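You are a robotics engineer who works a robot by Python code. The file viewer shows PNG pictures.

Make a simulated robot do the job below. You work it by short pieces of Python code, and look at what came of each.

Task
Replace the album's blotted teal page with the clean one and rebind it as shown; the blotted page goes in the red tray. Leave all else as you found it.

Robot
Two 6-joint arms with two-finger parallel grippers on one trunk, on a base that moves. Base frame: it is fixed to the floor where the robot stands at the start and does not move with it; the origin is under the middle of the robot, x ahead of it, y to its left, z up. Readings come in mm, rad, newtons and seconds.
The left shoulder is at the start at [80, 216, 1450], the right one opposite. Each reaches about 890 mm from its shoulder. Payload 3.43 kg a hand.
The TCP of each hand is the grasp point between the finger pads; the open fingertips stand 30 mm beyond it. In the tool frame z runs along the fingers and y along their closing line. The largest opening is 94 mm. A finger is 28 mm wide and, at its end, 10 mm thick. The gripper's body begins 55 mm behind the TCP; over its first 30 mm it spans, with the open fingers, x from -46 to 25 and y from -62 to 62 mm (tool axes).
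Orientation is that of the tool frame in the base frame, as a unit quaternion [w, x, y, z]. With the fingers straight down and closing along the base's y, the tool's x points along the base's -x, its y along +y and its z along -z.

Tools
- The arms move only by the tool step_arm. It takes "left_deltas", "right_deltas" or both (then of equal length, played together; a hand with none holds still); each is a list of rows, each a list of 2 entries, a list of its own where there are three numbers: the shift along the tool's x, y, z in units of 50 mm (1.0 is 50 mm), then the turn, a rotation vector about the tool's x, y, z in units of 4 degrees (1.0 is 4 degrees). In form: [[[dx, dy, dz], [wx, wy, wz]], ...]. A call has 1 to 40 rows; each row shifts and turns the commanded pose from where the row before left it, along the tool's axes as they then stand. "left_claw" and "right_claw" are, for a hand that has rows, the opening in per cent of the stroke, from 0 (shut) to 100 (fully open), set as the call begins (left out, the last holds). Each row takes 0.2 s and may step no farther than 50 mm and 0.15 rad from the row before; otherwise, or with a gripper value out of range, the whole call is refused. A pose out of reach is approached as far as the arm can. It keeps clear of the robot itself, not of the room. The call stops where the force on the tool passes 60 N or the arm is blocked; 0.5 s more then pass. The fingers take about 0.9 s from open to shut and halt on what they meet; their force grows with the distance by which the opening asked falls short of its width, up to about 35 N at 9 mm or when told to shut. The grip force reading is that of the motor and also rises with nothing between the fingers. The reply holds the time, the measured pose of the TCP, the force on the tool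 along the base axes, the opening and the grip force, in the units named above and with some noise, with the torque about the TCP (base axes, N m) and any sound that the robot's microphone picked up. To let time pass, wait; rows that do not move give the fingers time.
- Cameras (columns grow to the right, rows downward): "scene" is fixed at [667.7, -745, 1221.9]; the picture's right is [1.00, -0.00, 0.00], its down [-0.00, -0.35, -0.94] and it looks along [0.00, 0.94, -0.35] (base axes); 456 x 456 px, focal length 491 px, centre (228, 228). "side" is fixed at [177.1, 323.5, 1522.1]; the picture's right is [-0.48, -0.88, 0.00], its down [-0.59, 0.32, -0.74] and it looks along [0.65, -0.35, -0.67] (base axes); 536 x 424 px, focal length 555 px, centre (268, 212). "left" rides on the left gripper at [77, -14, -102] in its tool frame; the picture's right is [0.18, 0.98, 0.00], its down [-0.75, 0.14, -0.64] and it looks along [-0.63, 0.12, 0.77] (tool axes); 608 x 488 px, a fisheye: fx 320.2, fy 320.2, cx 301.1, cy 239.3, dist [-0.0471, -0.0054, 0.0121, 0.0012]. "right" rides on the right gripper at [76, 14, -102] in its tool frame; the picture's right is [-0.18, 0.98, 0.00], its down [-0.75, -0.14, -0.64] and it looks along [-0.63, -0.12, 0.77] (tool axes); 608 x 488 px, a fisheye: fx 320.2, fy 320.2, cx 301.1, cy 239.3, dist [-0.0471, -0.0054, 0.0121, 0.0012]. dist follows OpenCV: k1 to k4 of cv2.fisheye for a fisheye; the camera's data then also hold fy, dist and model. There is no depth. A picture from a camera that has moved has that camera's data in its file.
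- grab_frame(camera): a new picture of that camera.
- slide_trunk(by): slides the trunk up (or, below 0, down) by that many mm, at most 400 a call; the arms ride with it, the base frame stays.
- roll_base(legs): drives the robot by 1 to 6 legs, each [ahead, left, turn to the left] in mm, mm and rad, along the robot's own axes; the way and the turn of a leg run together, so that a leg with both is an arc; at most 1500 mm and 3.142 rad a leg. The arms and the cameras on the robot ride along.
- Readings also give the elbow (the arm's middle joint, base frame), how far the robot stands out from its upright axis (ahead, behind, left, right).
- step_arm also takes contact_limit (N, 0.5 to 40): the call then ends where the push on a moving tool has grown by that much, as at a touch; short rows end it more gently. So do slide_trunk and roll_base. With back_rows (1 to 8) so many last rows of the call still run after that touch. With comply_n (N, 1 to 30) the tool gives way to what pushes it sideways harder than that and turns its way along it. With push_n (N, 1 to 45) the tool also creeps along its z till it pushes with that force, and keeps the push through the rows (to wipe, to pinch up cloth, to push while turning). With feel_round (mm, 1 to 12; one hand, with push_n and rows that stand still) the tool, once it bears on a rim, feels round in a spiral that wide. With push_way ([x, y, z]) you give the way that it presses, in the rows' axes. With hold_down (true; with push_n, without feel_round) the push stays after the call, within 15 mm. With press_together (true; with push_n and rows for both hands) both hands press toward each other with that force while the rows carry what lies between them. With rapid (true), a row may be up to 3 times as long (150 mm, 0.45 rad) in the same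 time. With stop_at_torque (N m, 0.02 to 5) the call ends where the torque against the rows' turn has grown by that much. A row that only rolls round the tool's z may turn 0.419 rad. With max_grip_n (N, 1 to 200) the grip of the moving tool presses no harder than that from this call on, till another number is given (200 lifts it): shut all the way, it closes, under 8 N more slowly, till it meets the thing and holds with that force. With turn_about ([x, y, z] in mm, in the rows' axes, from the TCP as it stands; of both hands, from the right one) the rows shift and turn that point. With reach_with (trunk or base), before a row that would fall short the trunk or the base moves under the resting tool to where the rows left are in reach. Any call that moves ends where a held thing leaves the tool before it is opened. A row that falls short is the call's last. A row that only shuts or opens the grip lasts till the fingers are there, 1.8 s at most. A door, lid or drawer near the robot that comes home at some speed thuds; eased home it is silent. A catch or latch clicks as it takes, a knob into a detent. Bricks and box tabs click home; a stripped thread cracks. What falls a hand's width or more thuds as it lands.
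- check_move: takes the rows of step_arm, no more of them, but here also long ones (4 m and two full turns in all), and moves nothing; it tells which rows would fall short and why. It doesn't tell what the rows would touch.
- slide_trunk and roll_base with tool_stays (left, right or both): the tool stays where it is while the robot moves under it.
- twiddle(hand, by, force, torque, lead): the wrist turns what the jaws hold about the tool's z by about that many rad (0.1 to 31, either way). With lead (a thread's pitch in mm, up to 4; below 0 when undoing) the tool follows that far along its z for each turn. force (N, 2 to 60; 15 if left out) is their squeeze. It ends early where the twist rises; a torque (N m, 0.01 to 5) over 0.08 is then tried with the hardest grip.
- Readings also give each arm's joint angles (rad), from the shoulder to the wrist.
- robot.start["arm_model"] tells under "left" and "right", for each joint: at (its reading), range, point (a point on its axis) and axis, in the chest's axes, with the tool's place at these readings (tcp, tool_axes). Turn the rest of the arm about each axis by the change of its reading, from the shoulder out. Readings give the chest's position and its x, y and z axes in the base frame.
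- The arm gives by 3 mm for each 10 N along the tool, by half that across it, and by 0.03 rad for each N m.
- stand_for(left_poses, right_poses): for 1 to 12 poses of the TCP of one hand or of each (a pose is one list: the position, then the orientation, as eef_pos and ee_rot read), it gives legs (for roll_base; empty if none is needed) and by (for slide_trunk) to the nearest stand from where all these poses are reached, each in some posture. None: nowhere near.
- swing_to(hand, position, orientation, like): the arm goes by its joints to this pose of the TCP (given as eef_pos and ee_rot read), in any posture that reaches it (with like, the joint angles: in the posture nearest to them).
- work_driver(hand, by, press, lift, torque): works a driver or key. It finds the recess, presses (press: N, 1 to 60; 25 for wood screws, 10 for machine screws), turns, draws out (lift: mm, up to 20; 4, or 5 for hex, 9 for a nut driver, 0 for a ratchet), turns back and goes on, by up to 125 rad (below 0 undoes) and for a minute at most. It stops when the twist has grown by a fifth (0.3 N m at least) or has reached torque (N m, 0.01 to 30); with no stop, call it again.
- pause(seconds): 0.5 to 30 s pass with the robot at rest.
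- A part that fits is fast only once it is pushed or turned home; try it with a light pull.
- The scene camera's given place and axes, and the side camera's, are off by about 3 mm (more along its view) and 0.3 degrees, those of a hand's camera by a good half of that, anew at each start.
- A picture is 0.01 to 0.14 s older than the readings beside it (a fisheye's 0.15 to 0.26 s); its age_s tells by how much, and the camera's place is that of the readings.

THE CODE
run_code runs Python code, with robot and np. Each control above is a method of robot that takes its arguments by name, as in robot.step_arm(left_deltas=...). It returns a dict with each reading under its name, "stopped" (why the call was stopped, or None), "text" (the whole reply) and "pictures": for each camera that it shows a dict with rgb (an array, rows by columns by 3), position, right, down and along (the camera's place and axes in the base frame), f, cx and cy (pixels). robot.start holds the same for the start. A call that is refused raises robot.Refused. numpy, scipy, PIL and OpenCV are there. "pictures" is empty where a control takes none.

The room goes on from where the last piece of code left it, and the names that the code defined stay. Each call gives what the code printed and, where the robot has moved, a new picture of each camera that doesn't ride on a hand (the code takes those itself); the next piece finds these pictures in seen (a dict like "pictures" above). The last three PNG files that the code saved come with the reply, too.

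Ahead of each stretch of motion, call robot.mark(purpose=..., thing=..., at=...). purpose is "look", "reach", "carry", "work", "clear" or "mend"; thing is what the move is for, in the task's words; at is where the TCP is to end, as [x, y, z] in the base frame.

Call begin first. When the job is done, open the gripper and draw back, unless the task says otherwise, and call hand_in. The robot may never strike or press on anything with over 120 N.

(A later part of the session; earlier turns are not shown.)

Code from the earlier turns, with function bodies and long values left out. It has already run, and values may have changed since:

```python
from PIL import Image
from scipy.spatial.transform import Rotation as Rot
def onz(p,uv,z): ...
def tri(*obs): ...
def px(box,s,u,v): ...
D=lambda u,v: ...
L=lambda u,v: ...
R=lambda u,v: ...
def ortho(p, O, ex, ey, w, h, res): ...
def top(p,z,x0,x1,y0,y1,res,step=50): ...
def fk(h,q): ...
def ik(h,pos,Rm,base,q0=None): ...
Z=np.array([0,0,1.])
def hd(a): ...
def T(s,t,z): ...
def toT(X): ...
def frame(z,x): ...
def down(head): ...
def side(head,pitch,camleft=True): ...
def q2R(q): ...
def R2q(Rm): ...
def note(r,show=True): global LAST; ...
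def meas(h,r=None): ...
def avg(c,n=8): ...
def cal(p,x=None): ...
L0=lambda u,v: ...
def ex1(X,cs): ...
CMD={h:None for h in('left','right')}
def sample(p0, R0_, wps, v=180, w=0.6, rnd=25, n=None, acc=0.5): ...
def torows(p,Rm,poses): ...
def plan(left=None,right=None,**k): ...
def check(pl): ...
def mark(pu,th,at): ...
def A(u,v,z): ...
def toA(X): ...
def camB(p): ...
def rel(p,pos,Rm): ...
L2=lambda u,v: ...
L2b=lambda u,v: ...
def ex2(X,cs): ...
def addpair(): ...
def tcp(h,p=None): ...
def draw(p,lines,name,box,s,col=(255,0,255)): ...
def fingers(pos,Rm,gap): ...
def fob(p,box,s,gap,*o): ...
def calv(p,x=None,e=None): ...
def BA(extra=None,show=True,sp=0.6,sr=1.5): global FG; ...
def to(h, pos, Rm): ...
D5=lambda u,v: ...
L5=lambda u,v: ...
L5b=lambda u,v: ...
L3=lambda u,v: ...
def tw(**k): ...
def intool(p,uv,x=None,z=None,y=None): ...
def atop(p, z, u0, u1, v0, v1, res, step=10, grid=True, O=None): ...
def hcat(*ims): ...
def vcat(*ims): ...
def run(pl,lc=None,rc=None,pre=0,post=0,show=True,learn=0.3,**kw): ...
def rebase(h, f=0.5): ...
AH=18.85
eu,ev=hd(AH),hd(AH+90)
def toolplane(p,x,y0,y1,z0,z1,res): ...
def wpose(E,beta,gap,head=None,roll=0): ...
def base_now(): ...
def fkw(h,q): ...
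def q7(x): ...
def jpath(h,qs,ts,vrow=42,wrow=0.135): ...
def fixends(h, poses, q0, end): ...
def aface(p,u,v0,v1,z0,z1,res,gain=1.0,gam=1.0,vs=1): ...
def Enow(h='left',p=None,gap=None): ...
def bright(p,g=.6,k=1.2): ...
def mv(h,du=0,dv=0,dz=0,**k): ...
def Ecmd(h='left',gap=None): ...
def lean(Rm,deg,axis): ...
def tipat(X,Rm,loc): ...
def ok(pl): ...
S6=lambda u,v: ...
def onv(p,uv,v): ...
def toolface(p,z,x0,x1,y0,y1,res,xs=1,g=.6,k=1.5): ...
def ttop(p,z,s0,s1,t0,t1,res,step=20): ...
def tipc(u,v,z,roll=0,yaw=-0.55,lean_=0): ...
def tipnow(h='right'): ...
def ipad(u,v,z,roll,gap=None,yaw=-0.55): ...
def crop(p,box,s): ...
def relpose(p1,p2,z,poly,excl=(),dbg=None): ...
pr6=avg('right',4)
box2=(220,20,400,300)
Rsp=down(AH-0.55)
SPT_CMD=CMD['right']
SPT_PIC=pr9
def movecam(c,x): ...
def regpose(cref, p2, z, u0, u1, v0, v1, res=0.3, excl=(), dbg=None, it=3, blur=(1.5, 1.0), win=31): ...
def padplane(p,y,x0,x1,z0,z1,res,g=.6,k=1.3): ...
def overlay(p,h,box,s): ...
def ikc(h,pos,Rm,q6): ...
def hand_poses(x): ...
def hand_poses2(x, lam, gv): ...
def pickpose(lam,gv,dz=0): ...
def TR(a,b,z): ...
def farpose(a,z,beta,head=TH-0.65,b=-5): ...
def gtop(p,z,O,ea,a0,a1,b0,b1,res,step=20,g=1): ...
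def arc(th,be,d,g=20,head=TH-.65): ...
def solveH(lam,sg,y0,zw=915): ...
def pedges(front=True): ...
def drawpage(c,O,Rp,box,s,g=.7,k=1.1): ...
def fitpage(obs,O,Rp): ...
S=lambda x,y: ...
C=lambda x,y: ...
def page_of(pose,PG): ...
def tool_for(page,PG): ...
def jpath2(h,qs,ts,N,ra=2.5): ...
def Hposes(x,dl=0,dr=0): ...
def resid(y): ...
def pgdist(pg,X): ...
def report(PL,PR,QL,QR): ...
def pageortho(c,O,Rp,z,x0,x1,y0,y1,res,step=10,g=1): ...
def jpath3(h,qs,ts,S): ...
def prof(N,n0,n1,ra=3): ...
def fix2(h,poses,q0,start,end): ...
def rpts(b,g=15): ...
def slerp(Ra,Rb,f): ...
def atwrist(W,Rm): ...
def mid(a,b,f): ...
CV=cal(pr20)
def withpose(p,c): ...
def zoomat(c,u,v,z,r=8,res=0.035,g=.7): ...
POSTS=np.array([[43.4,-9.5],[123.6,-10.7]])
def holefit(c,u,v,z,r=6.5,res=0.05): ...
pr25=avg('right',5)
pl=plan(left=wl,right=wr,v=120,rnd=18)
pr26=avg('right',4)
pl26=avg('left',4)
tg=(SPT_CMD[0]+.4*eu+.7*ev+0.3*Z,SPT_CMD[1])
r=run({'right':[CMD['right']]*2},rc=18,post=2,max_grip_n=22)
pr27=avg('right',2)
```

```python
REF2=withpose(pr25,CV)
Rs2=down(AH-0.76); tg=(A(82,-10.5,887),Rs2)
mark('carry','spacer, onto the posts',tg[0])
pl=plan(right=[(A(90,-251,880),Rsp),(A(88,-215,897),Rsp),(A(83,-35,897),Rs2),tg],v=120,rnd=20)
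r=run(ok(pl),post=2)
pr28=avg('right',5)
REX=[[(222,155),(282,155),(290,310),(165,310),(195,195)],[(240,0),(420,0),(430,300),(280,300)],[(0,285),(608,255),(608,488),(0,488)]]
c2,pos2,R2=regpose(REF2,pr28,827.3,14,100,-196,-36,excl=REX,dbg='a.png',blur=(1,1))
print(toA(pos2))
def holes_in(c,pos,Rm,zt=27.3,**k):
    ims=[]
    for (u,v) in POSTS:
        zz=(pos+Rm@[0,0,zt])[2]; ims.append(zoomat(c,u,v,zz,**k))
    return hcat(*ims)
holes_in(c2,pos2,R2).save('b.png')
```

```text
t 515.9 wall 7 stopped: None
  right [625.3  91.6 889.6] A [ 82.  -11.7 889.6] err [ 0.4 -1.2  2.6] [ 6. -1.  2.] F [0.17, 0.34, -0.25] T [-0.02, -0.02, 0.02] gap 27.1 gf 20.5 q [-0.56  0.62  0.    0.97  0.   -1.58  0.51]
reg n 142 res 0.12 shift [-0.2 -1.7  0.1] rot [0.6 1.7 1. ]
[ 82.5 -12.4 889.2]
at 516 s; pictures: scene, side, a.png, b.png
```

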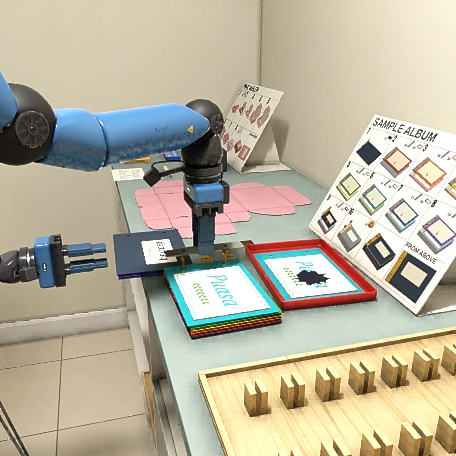

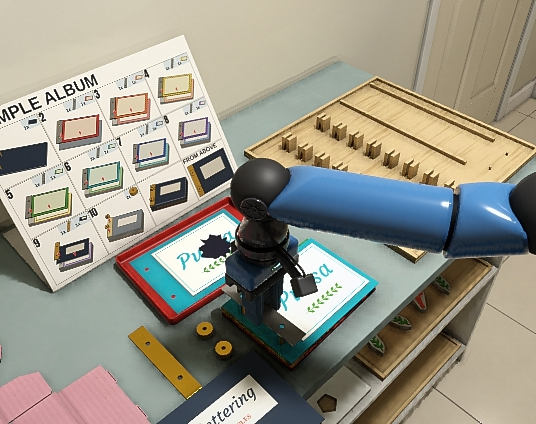

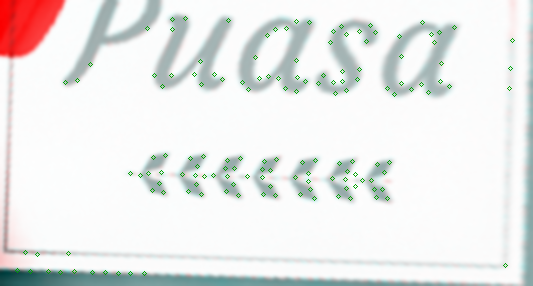

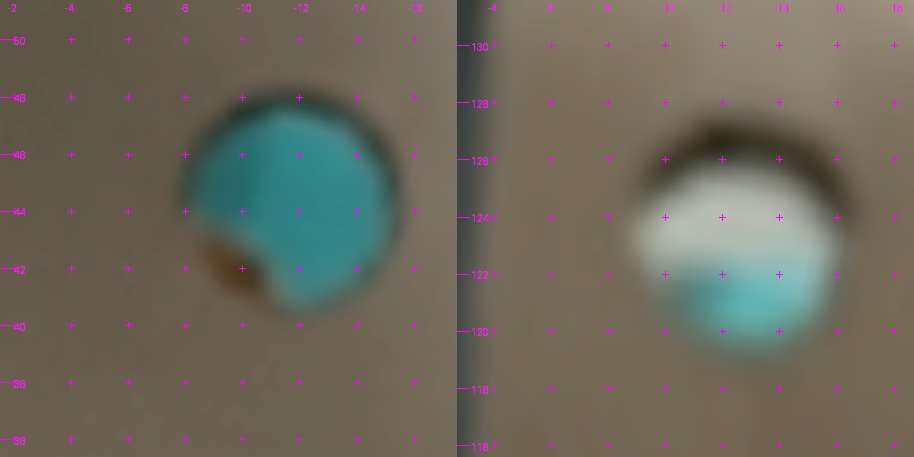

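```python
pl={'right':[mv('right',-.2,.7,-1.3),mv('right',-.4,1.5,-3.2),mv('right',-.5,1.9,-5)]}
r=run(ok(pl),post=3)
pr29=avg('right',4)
c2,pos2,R2=regpose(REF2,pr29,827.3,14,100,-196,-36,excl=REX,blur=(1,1))
print(toA(pos2)); holes_in(c2,pos2,R2,zt=28).save('b.png')
```

```text
t 517.2 wall 2 stopped: None
  right [624.   93.2 884.3] A [ 81.3  -9.8 884.3] err [ 0.2 -1.2  2.3] [ 6. -1.  2.] F [0.38, -0.1, 0.12] T [0.0, 0.03, -0.03] gap 27.1 gf 20.0 q [-0.56  0.62  0.    0.95  0.   -1.57  0.52]
reg n 143 res 0.12 shift [ 0.  -1.4 -0.4] rot [-0.6  1.8  1.7]
[ 81.1 -10.1 884.5]
at 517 s; pictures: scene, side, b.png
```

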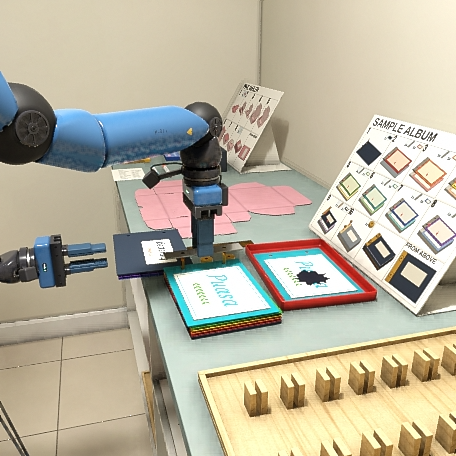

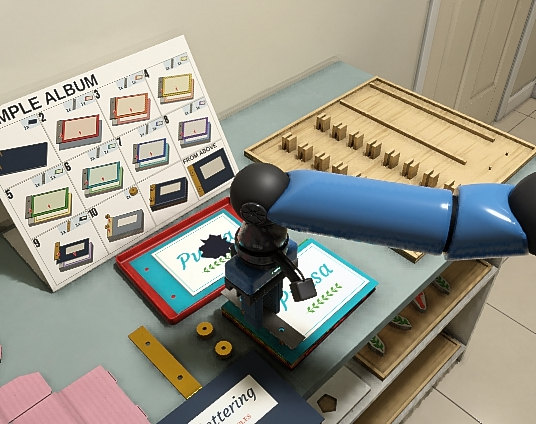

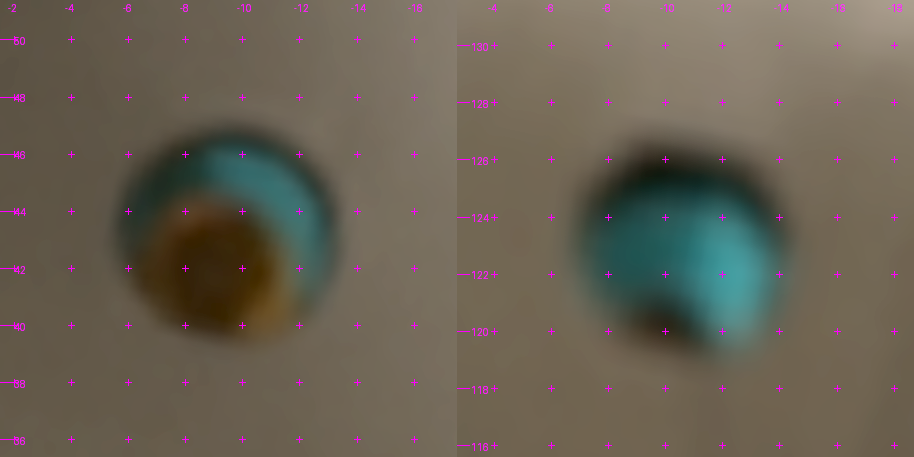

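```python
mark('work','spacer, onto the posts',mv('right',.3,0,-26)[0])
pl={'right':[mv('right',.3,0,-d) for d in(1.5,3.2,5,7,10,14,18.5,22.5,25,26)]}
r=run(ok(pl),post=2,contact_limit=3.5)
pr30=avg('right',3)
c2,pos2,R2=regpose(REF2,pr30,827.3,14,100,-196,-36,excl=REX,blur=(1,1))
print(toA(pos2))
hcat(crop(bright(pr6),box2,3.5),crop(bright(pr30),box2,3.5)).save('b.png')
```

```text
t 518.5 wall 5 stopped: stopped in row 4 (right hand): the force on the tool changed by as much as was asked; the commanded pose now lies on the row's line, as far along as the tool got
  right [624.9  95.6 881.9] A [ 82.9  -7.8 881.9] err [1.  1.2 0.3] [ 6. -1.  2.] F [-0.5, 0.0, -0.8] T [-0.04, 0.03, 0.0] gap 27.1 gf 19.6 q [-0.56  0.63  0.    0.93  0.   -1.55  0.52]
reg n 144 res 0.1 shift [-0.7 -0.6 -0.6] rot [0.8 1.1 2.9]
[ 81.9  -9.3 881.5]
at 519 s; pictures: scene, side, b.png
```

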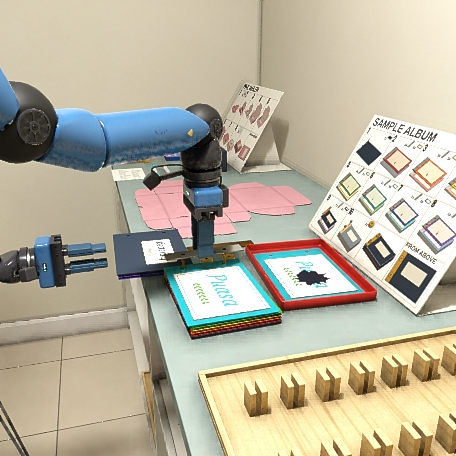

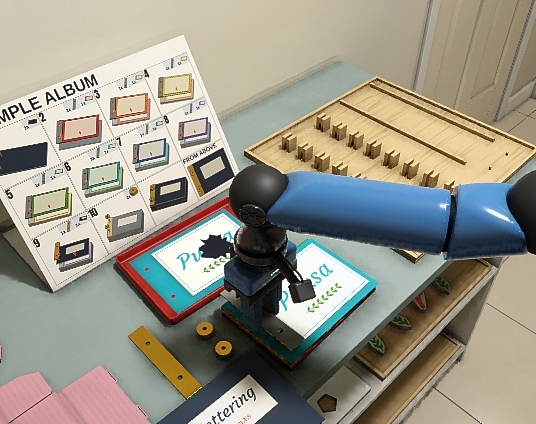

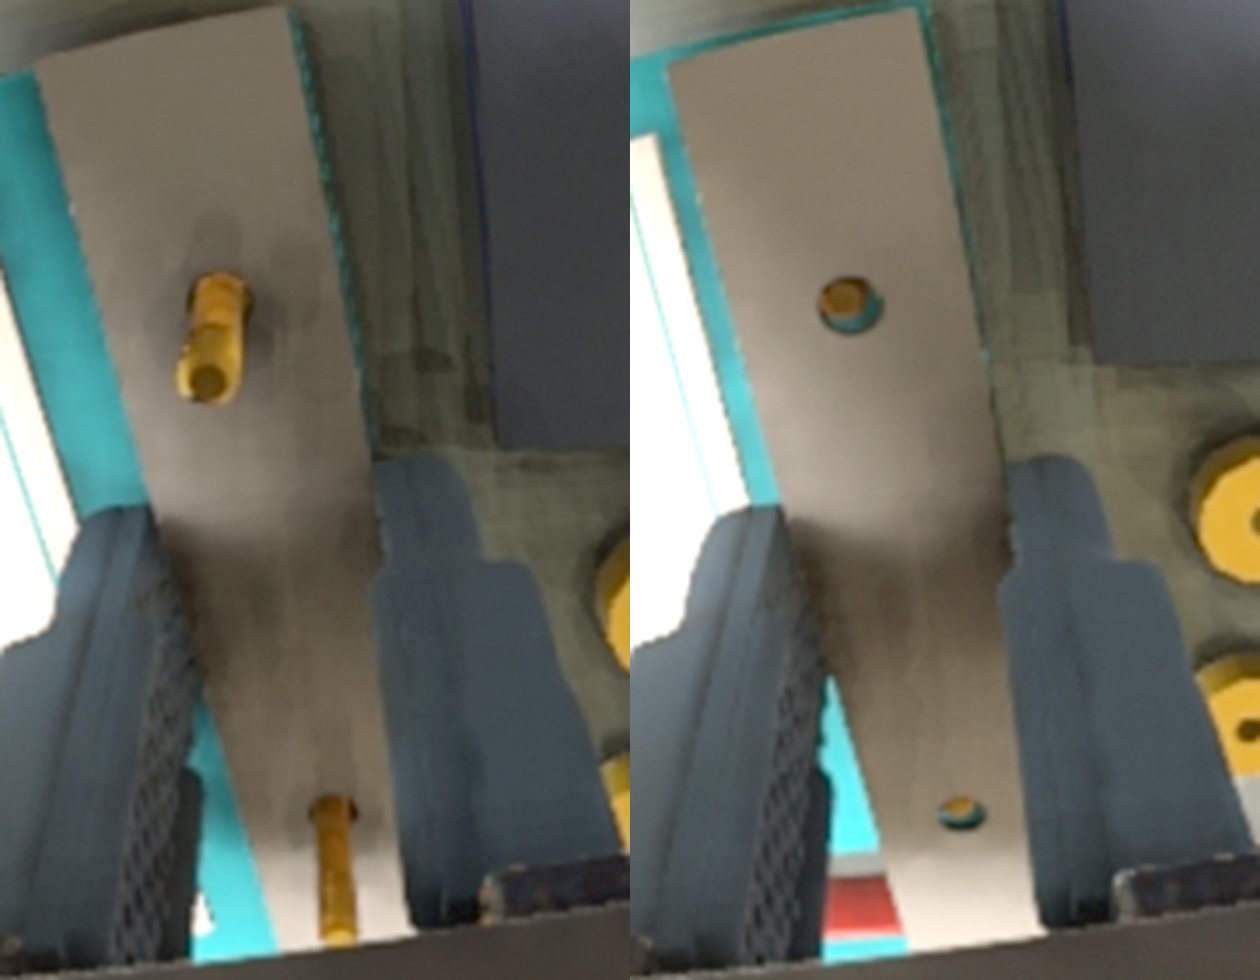

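```python
holes_in(c2,pos2,R2,zt=28).save('b.png'); print(toA(c2['position']),toA(CMD['right'][0])); print(r['text'])
```

```text
[  9.8   5.4 979.4] [ 81.6  -8.6 881.6]
clock: 518.5
left_eef_pos: [393.0, 173.3, 808.9]
left_ee_rot: [0.567, -0.565, 0.421, -0.426]
left_ft_force: [0.6, 0.7, -0.4]
left_wrist_torque: [0.02, -0.03, 0.02]
left_finger_gap: 22.5
left_gripper_force: 0.1
left_joint angles: [0.054, -0.468, 0.0, 1.241, -0.054, 0.806, 1.613]
left_elbow: [9.7, 52.8, 1060.8]
right_eef_pos: [624.9, 95.6, 881.9]
right_ee_rot: [0.001, -0.158, 0.987, 0.003]
right_ft_force: [-0.5, 0.0, -0.8]
right_wrist_torque: [-0.04, 0.03, 0.0]
right_finger_gap: 27.1
right_gripper_force: 19.6
right_joint angles: [-0.565, 0.627, 0.0, 0.93, 0.003, -1.553, 0.518]
right_elbow: [409.4, -141.6, 1128.3]
right joints allow a turn about the tool's z of: [2.443, -3.491]
trunk travel left (down, up): [-732.0, 108.0]
robot x, y, heading: [114.9, -134.8, 0.268]
stands out: [605.0, 397.0, 343.0, 376.0]
chest position: [114.5, -134.2, 1400.0]
chest axes: [[0.9637, 0.2669, -0.0001], [-0.2669, 0.9637, 0.0], [0.0001, 0.0001, 1.0]]
stopped in row 4 (right hand): the force on the tool changed by as much as was asked; the commanded pose now lies on the row's line, as far along as the tool got
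at 519 s; pictures: b.png
```

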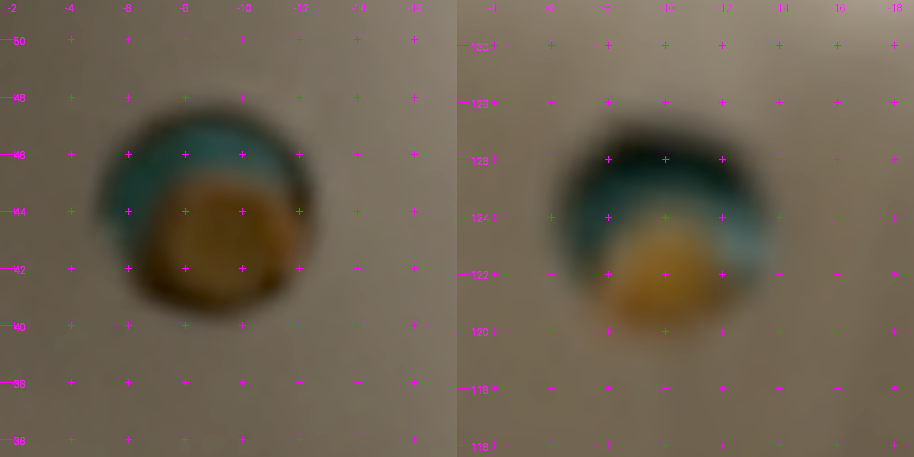

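```python
pl={'right':[mv('right',-.15,-.55,-.1)]+[mv('right',-.2,-.6,-d) for d in(.8,1.8,3,4.5,6)]}
r=run(ok(pl),post=2,contact_limit=4)
pr31=avg('right',3)
c2,pos2,R2=regpose(REF2,pr31,827.3,14,100,-196,-36,excl=REX,blur=(1,1))
print(toA(pos2)); holes_in(c2,pos2,R2,zt=28).save('b.png')
```

```text
t 520.3 wall 8 stopped: None
  right [625.4  94.5 875. ] A [ 83.  -9. 875.] err [ 1.5  0.7 -0.6] [ 6. -1.  2.] F [-0.5, -0.16, -0.23] T [-0.02, -0.02, 0.01] gap 27.1 gf 19.4 q [-0.56  0.63  0.    0.91  0.   -1.53  0.52]
reg n 141 res 0.06 shift [ 0.4 -1.1 -0.5] rot [-0.1  0.   1.8]
[ 81.9 -10.7 875. ]
at 520 s; pictures: scene, side, b.png
```

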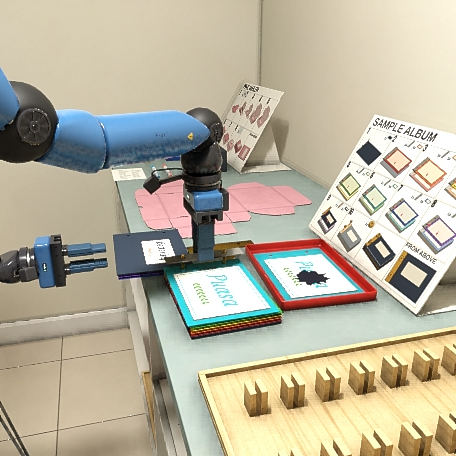

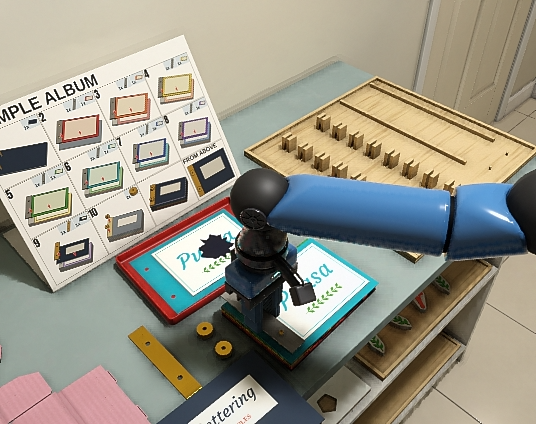

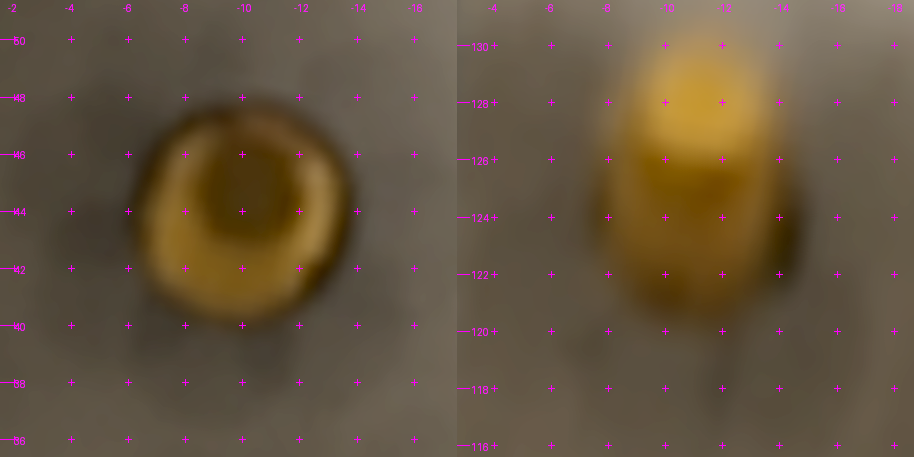

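```python
pl={'right':[mv('right',-.1,.25,-d) for d in(2,5.5,9.5,13,15.5,16.6)]}
r=run(ok(pl),post=1,contact_limit=4)
print(toA(meas('right')[0]))
if r['right_eef_pos'][2]<862:
    mark('clear','spacer',A(88,-12,938))
    p,Rm=CMD['right']
    pl=plan(right=[(p+30*Z,Rm),(A(88,-12,945),Rsp)],v=100)
    r=run(ok({'right':[CMD['right']]*3+pl['right']}),rc=38,post=1)
    pr32=avg('right',5); CV=cal(pr32); REF3=CV
    atop(CV,827.3,0,170,-215,20,0.2).save('a.png')
    hcat(zoomat(CV,43,-10,851.3),zoomat(CV,123,-10,851.3)).save('b.png')
    toolface(pl26,47,-110,110,-20,20,0.08,xs=2.5,g=.55,k=1.3).save('l.png')
```

```text
t 521.9 wall 5 stopped: None
  right [624.   95.5 858.7] A [ 82.   -7.6 858.7] err [ 0.3  1.5 -0.3] [ 4. -1.  2.] F [-0.5, -0.7, 0.4] T [-0.04, -0.03, -0.05] gap 27.1 gf 19.5 q [-0.57  0.64  0.    0.83  0.   -1.47  0.52]
[ 82.   -7.6 858.7]
t 524.8 wall 7 stopped: None
  right [632.3  92.2 946.4] A [ 88.8 -13.4 946.4] err [ 1.2 -1.1  1.4] [ 4. -1. -2.] F [-0.9, 0.1, -0.4] T [0.02, -0.04, 0.02] gap 38.3 gf 0.0 q [-0.55  0.63  0.    1.13  0.   -1.75  0.51]
at 525 s; pictures: scene, side, a.png, b.png, l.png
```

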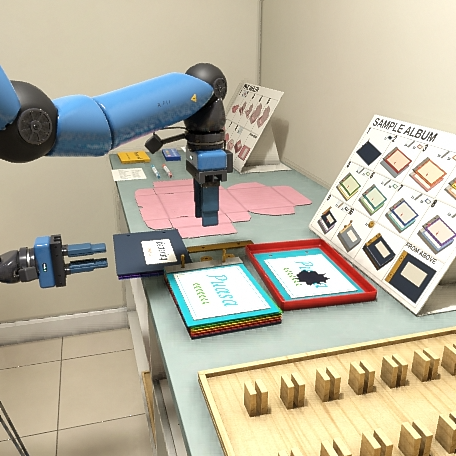

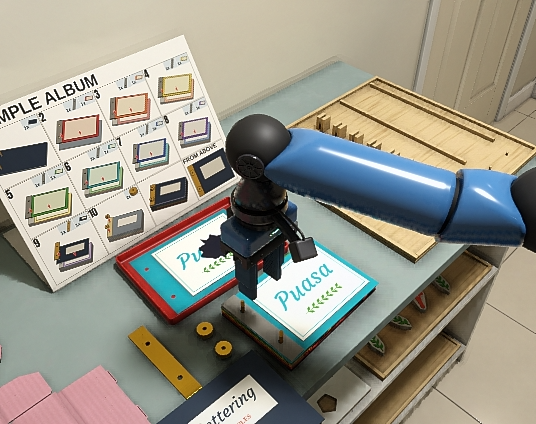

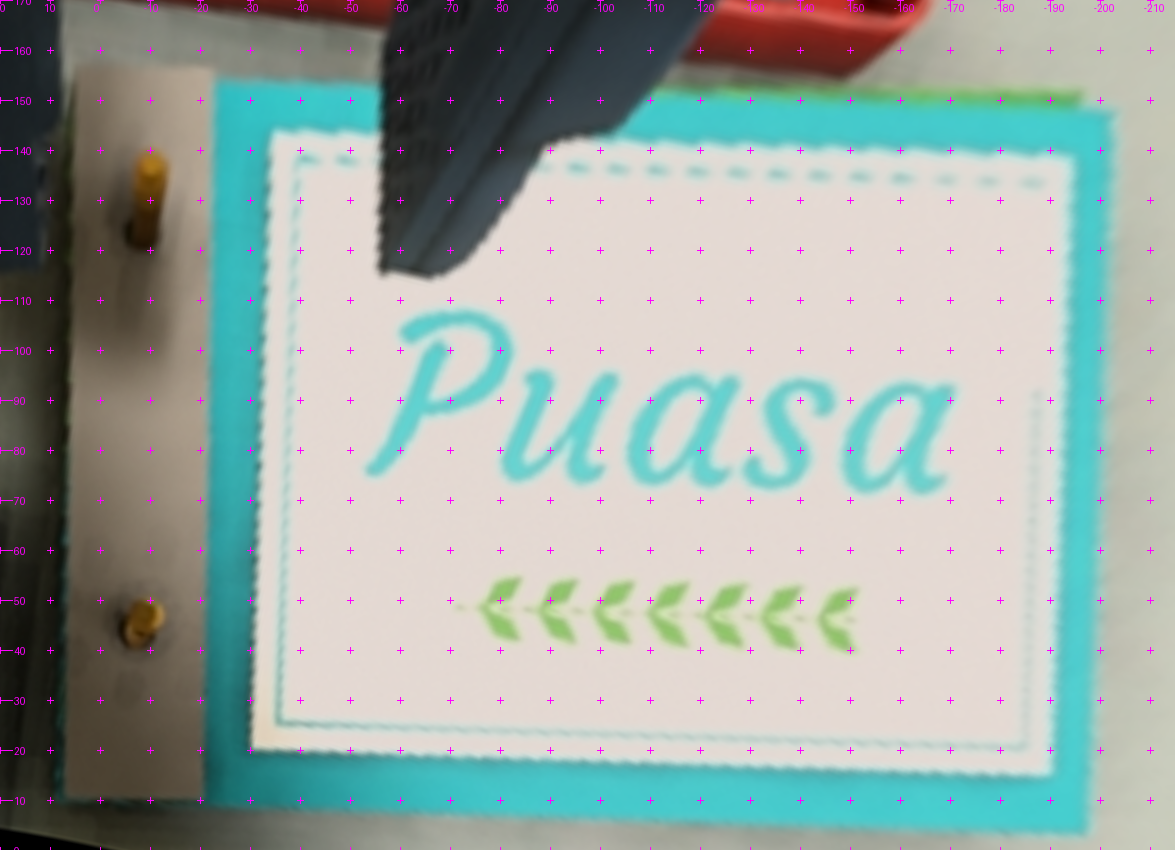

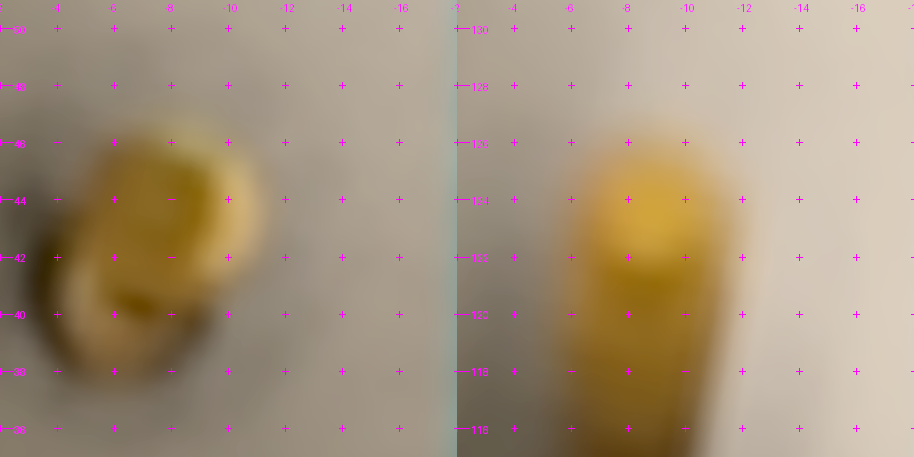

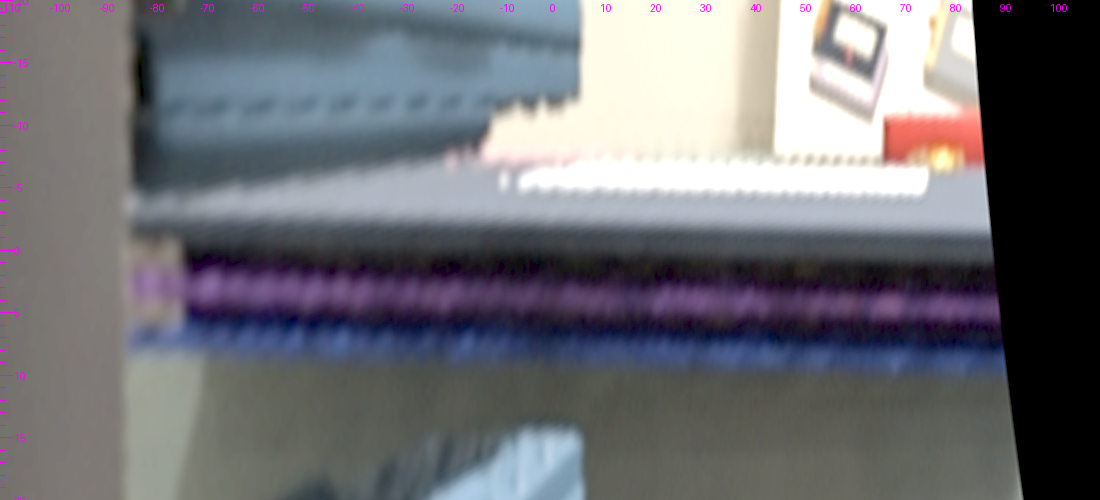

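```python
POSTS=np.array([[43.7,-7.8],[123.6,-8.8]])
pc=avg('scene',4); ps=avg('side',3); pl26=avg('left',3)
a=ttop(CV,811,-60,130,80,330,0.3); b=ttop(cal(ps),811,-60,130,80,330,0.3)
hcat(a,b).save('a.png')
pos,Rm=tcp('left',pl26); print('left tip',toT(pos+Rm@[0,0,30]),'cmd',toT(CMD['left'][0]+CMD['left'][1]@[0,0,30]))
im=crop(bright(pc,.7,1.1),(60,220,200,300),9); im.save('b.png')
```

```text
left tip [-55.7 202.5 809.3] cmd [-56.  202.5 805.1]
at 525 s; pictures: a.png, b.png
```

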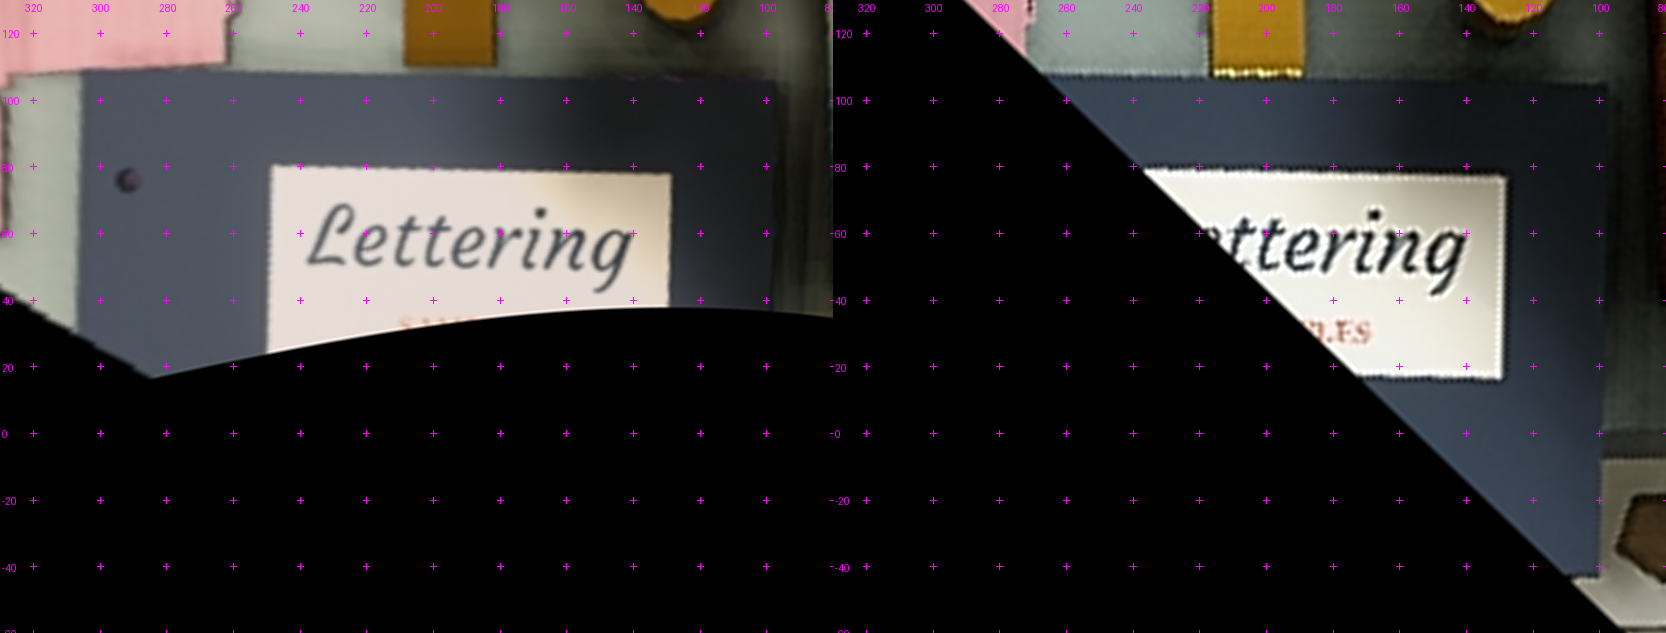

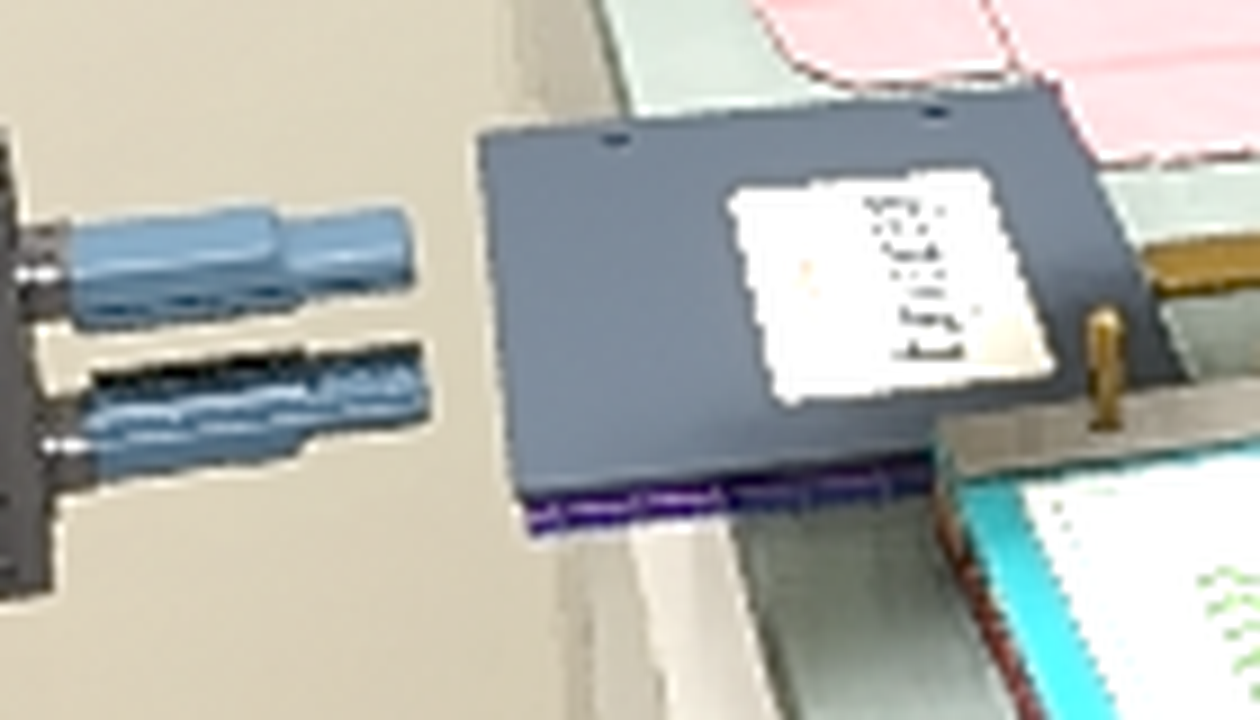

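```python
p,Rm=CMD['left']; tip=p+Rm@[0,0,30]
Rb=side(14.6,-0.5,False)@Rot.from_euler('z',0.4,degrees=True).as_matrix()
t1=tipat(tip+10*hd(14.6)-3.5*Z,Rb,[0,0,30]); t2=tipat(tip+41*hd(14.6)-3.5*Z,Rb,[0,0,30])
mark('reach','cover block (cover, purple and blue pages)',t2[0])
r=run(ok(plan(left=[t1,t2],v=35,w=.1,rnd=6)),post=2)
pl27=avg('left',4); pc=avg('scene',3)
toolface(pl27,6,-60,110,-20,20,0.08,xs=2.,g=.55,k=1.3).save('l.png')
crop(bright(pc,.7,1.1),(60,220,200,300),9).save('b.png')
crop(bright(pl27,.6,1.2),(230,80,400,280),5).save('a.png')
print(toT(Enow('left',pl27)))
```

```text
t 527.0 wall 3 stopped: None
  left [430.6 183.8 804.8] A [-72.5 138.4 804.8] err [-1.9  0.9  3.5] [-1. -1.  3.] F [0.32, 0.19, 0.14] T [0.02, -0.02, -0.02] gap 22.5 gf 0.1 q [ 0.09 -0.37  0.    1.18 -0.14  0.78  1.67]
[-13.4 203.3 795. ]
at 527 s; pictures: scene, side, l.png, b.png, a.png
```

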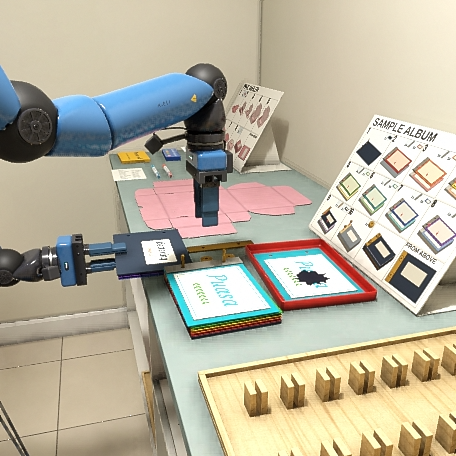

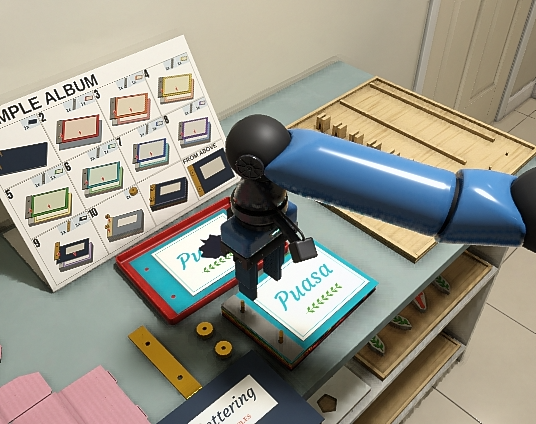

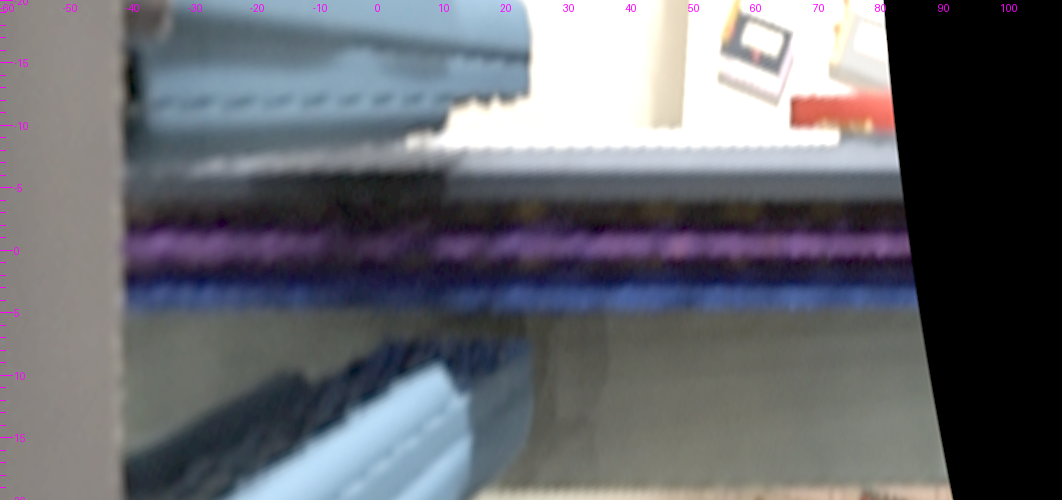

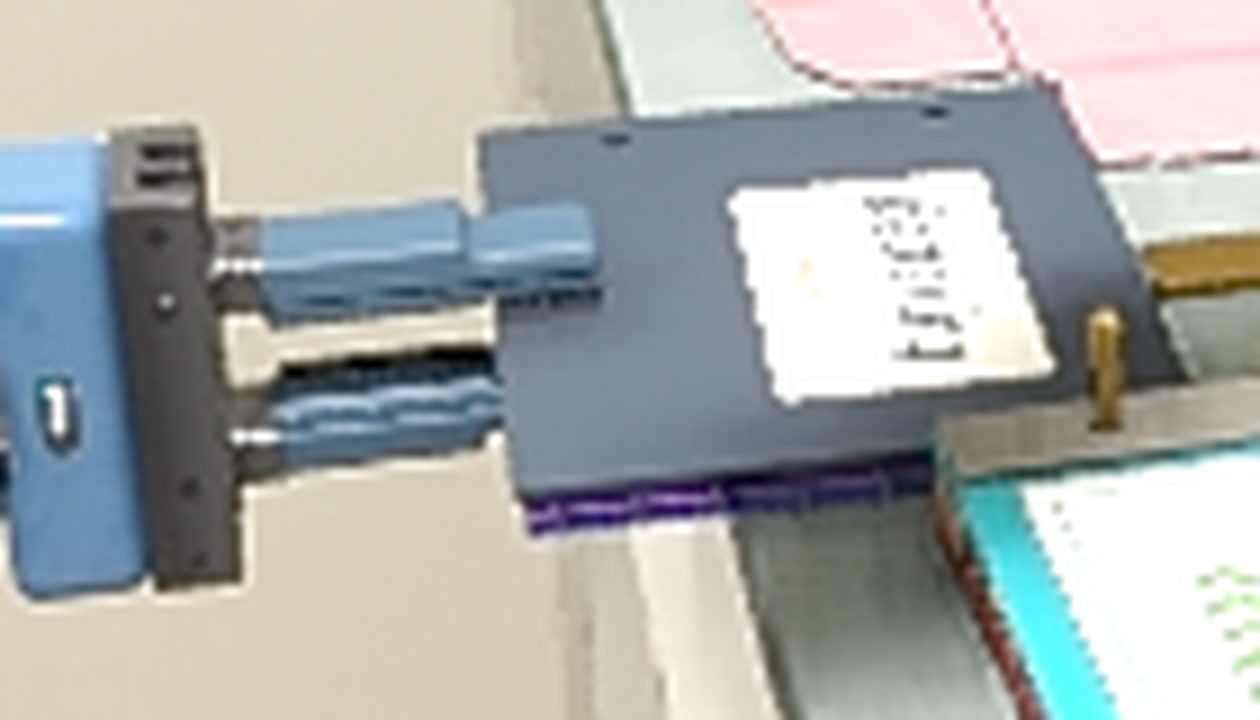

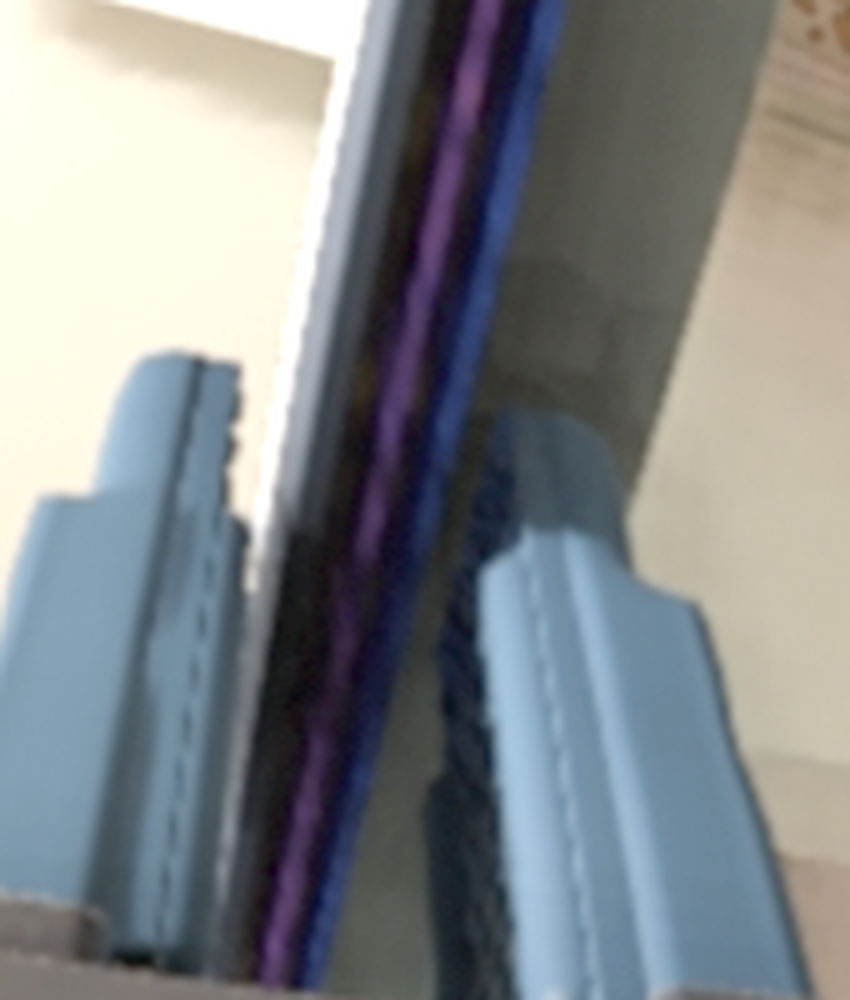

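```python
p,Rm=CMD['left']; tl=(p+Rm@[0,-.6,1.3],Rm)
r=run(ok({'left':[tl,tl]}),lc=0,post=4,max_grip_n=32)
GAP=r['left_finger_gap']
pl28=avg('left',2)
if 8<GAP<12 and r['stopped'] is None:
    p,Rm=CMD['left']; mark('carry','cover block, back onto the posts',p+30*Z)
    r=run(ok({'left':[(p+d*Z,Rm) for d in(1.5,5,11,18,25,30)]}),post=1)
    pl29=avg('left',2)
    vcat(toolface(pl28,6,-60,110,-16,16,0.08,xs=2.,g=.55,k=1.3),toolface(pl29,6,-60,110,-16,16,0.08,xs=2.,g=.55,k=1.3)).save('l.png')
    pc=avg('scene',2); crop(bright(pc,.7,1.1),(60,210,200,290),9).save('b.png')
    pr33=avg('right',3); ttop(withpose(pr33,CV),841,-60,130,80,330,0.25).save('a.png')
```

```text
t 528.3 wall 3 stopped: None
  left [433.3 185.2 805.8] A [-69.5 138.9 805.8] err [-0.5  2.   3.9] [-5.  0.  5.] F [0.1, -0.08, -0.45] T [-0.08, 0.09, -0.01] gap 10.5 gf 35.2 q [ 0.09 -0.37  0.    1.18 -0.14  0.77  1.67]
t 531.4 wall 7 stopped: None
  left [434.3 183.5 834.8] A [-69.1 137.  834.8] err [0.5 0.3 2.9] [-6.  4.  5.] F [0.0, 0.3, -2.5] T [-0.05, 0.17, 0.01] gap 10.5 gf 35.2 q [ 0.07 -0.44  0.    1.36 -0.13  0.66  1.67]
at 536 s; pictures: scene, side, l.png, b.png, a.png
```

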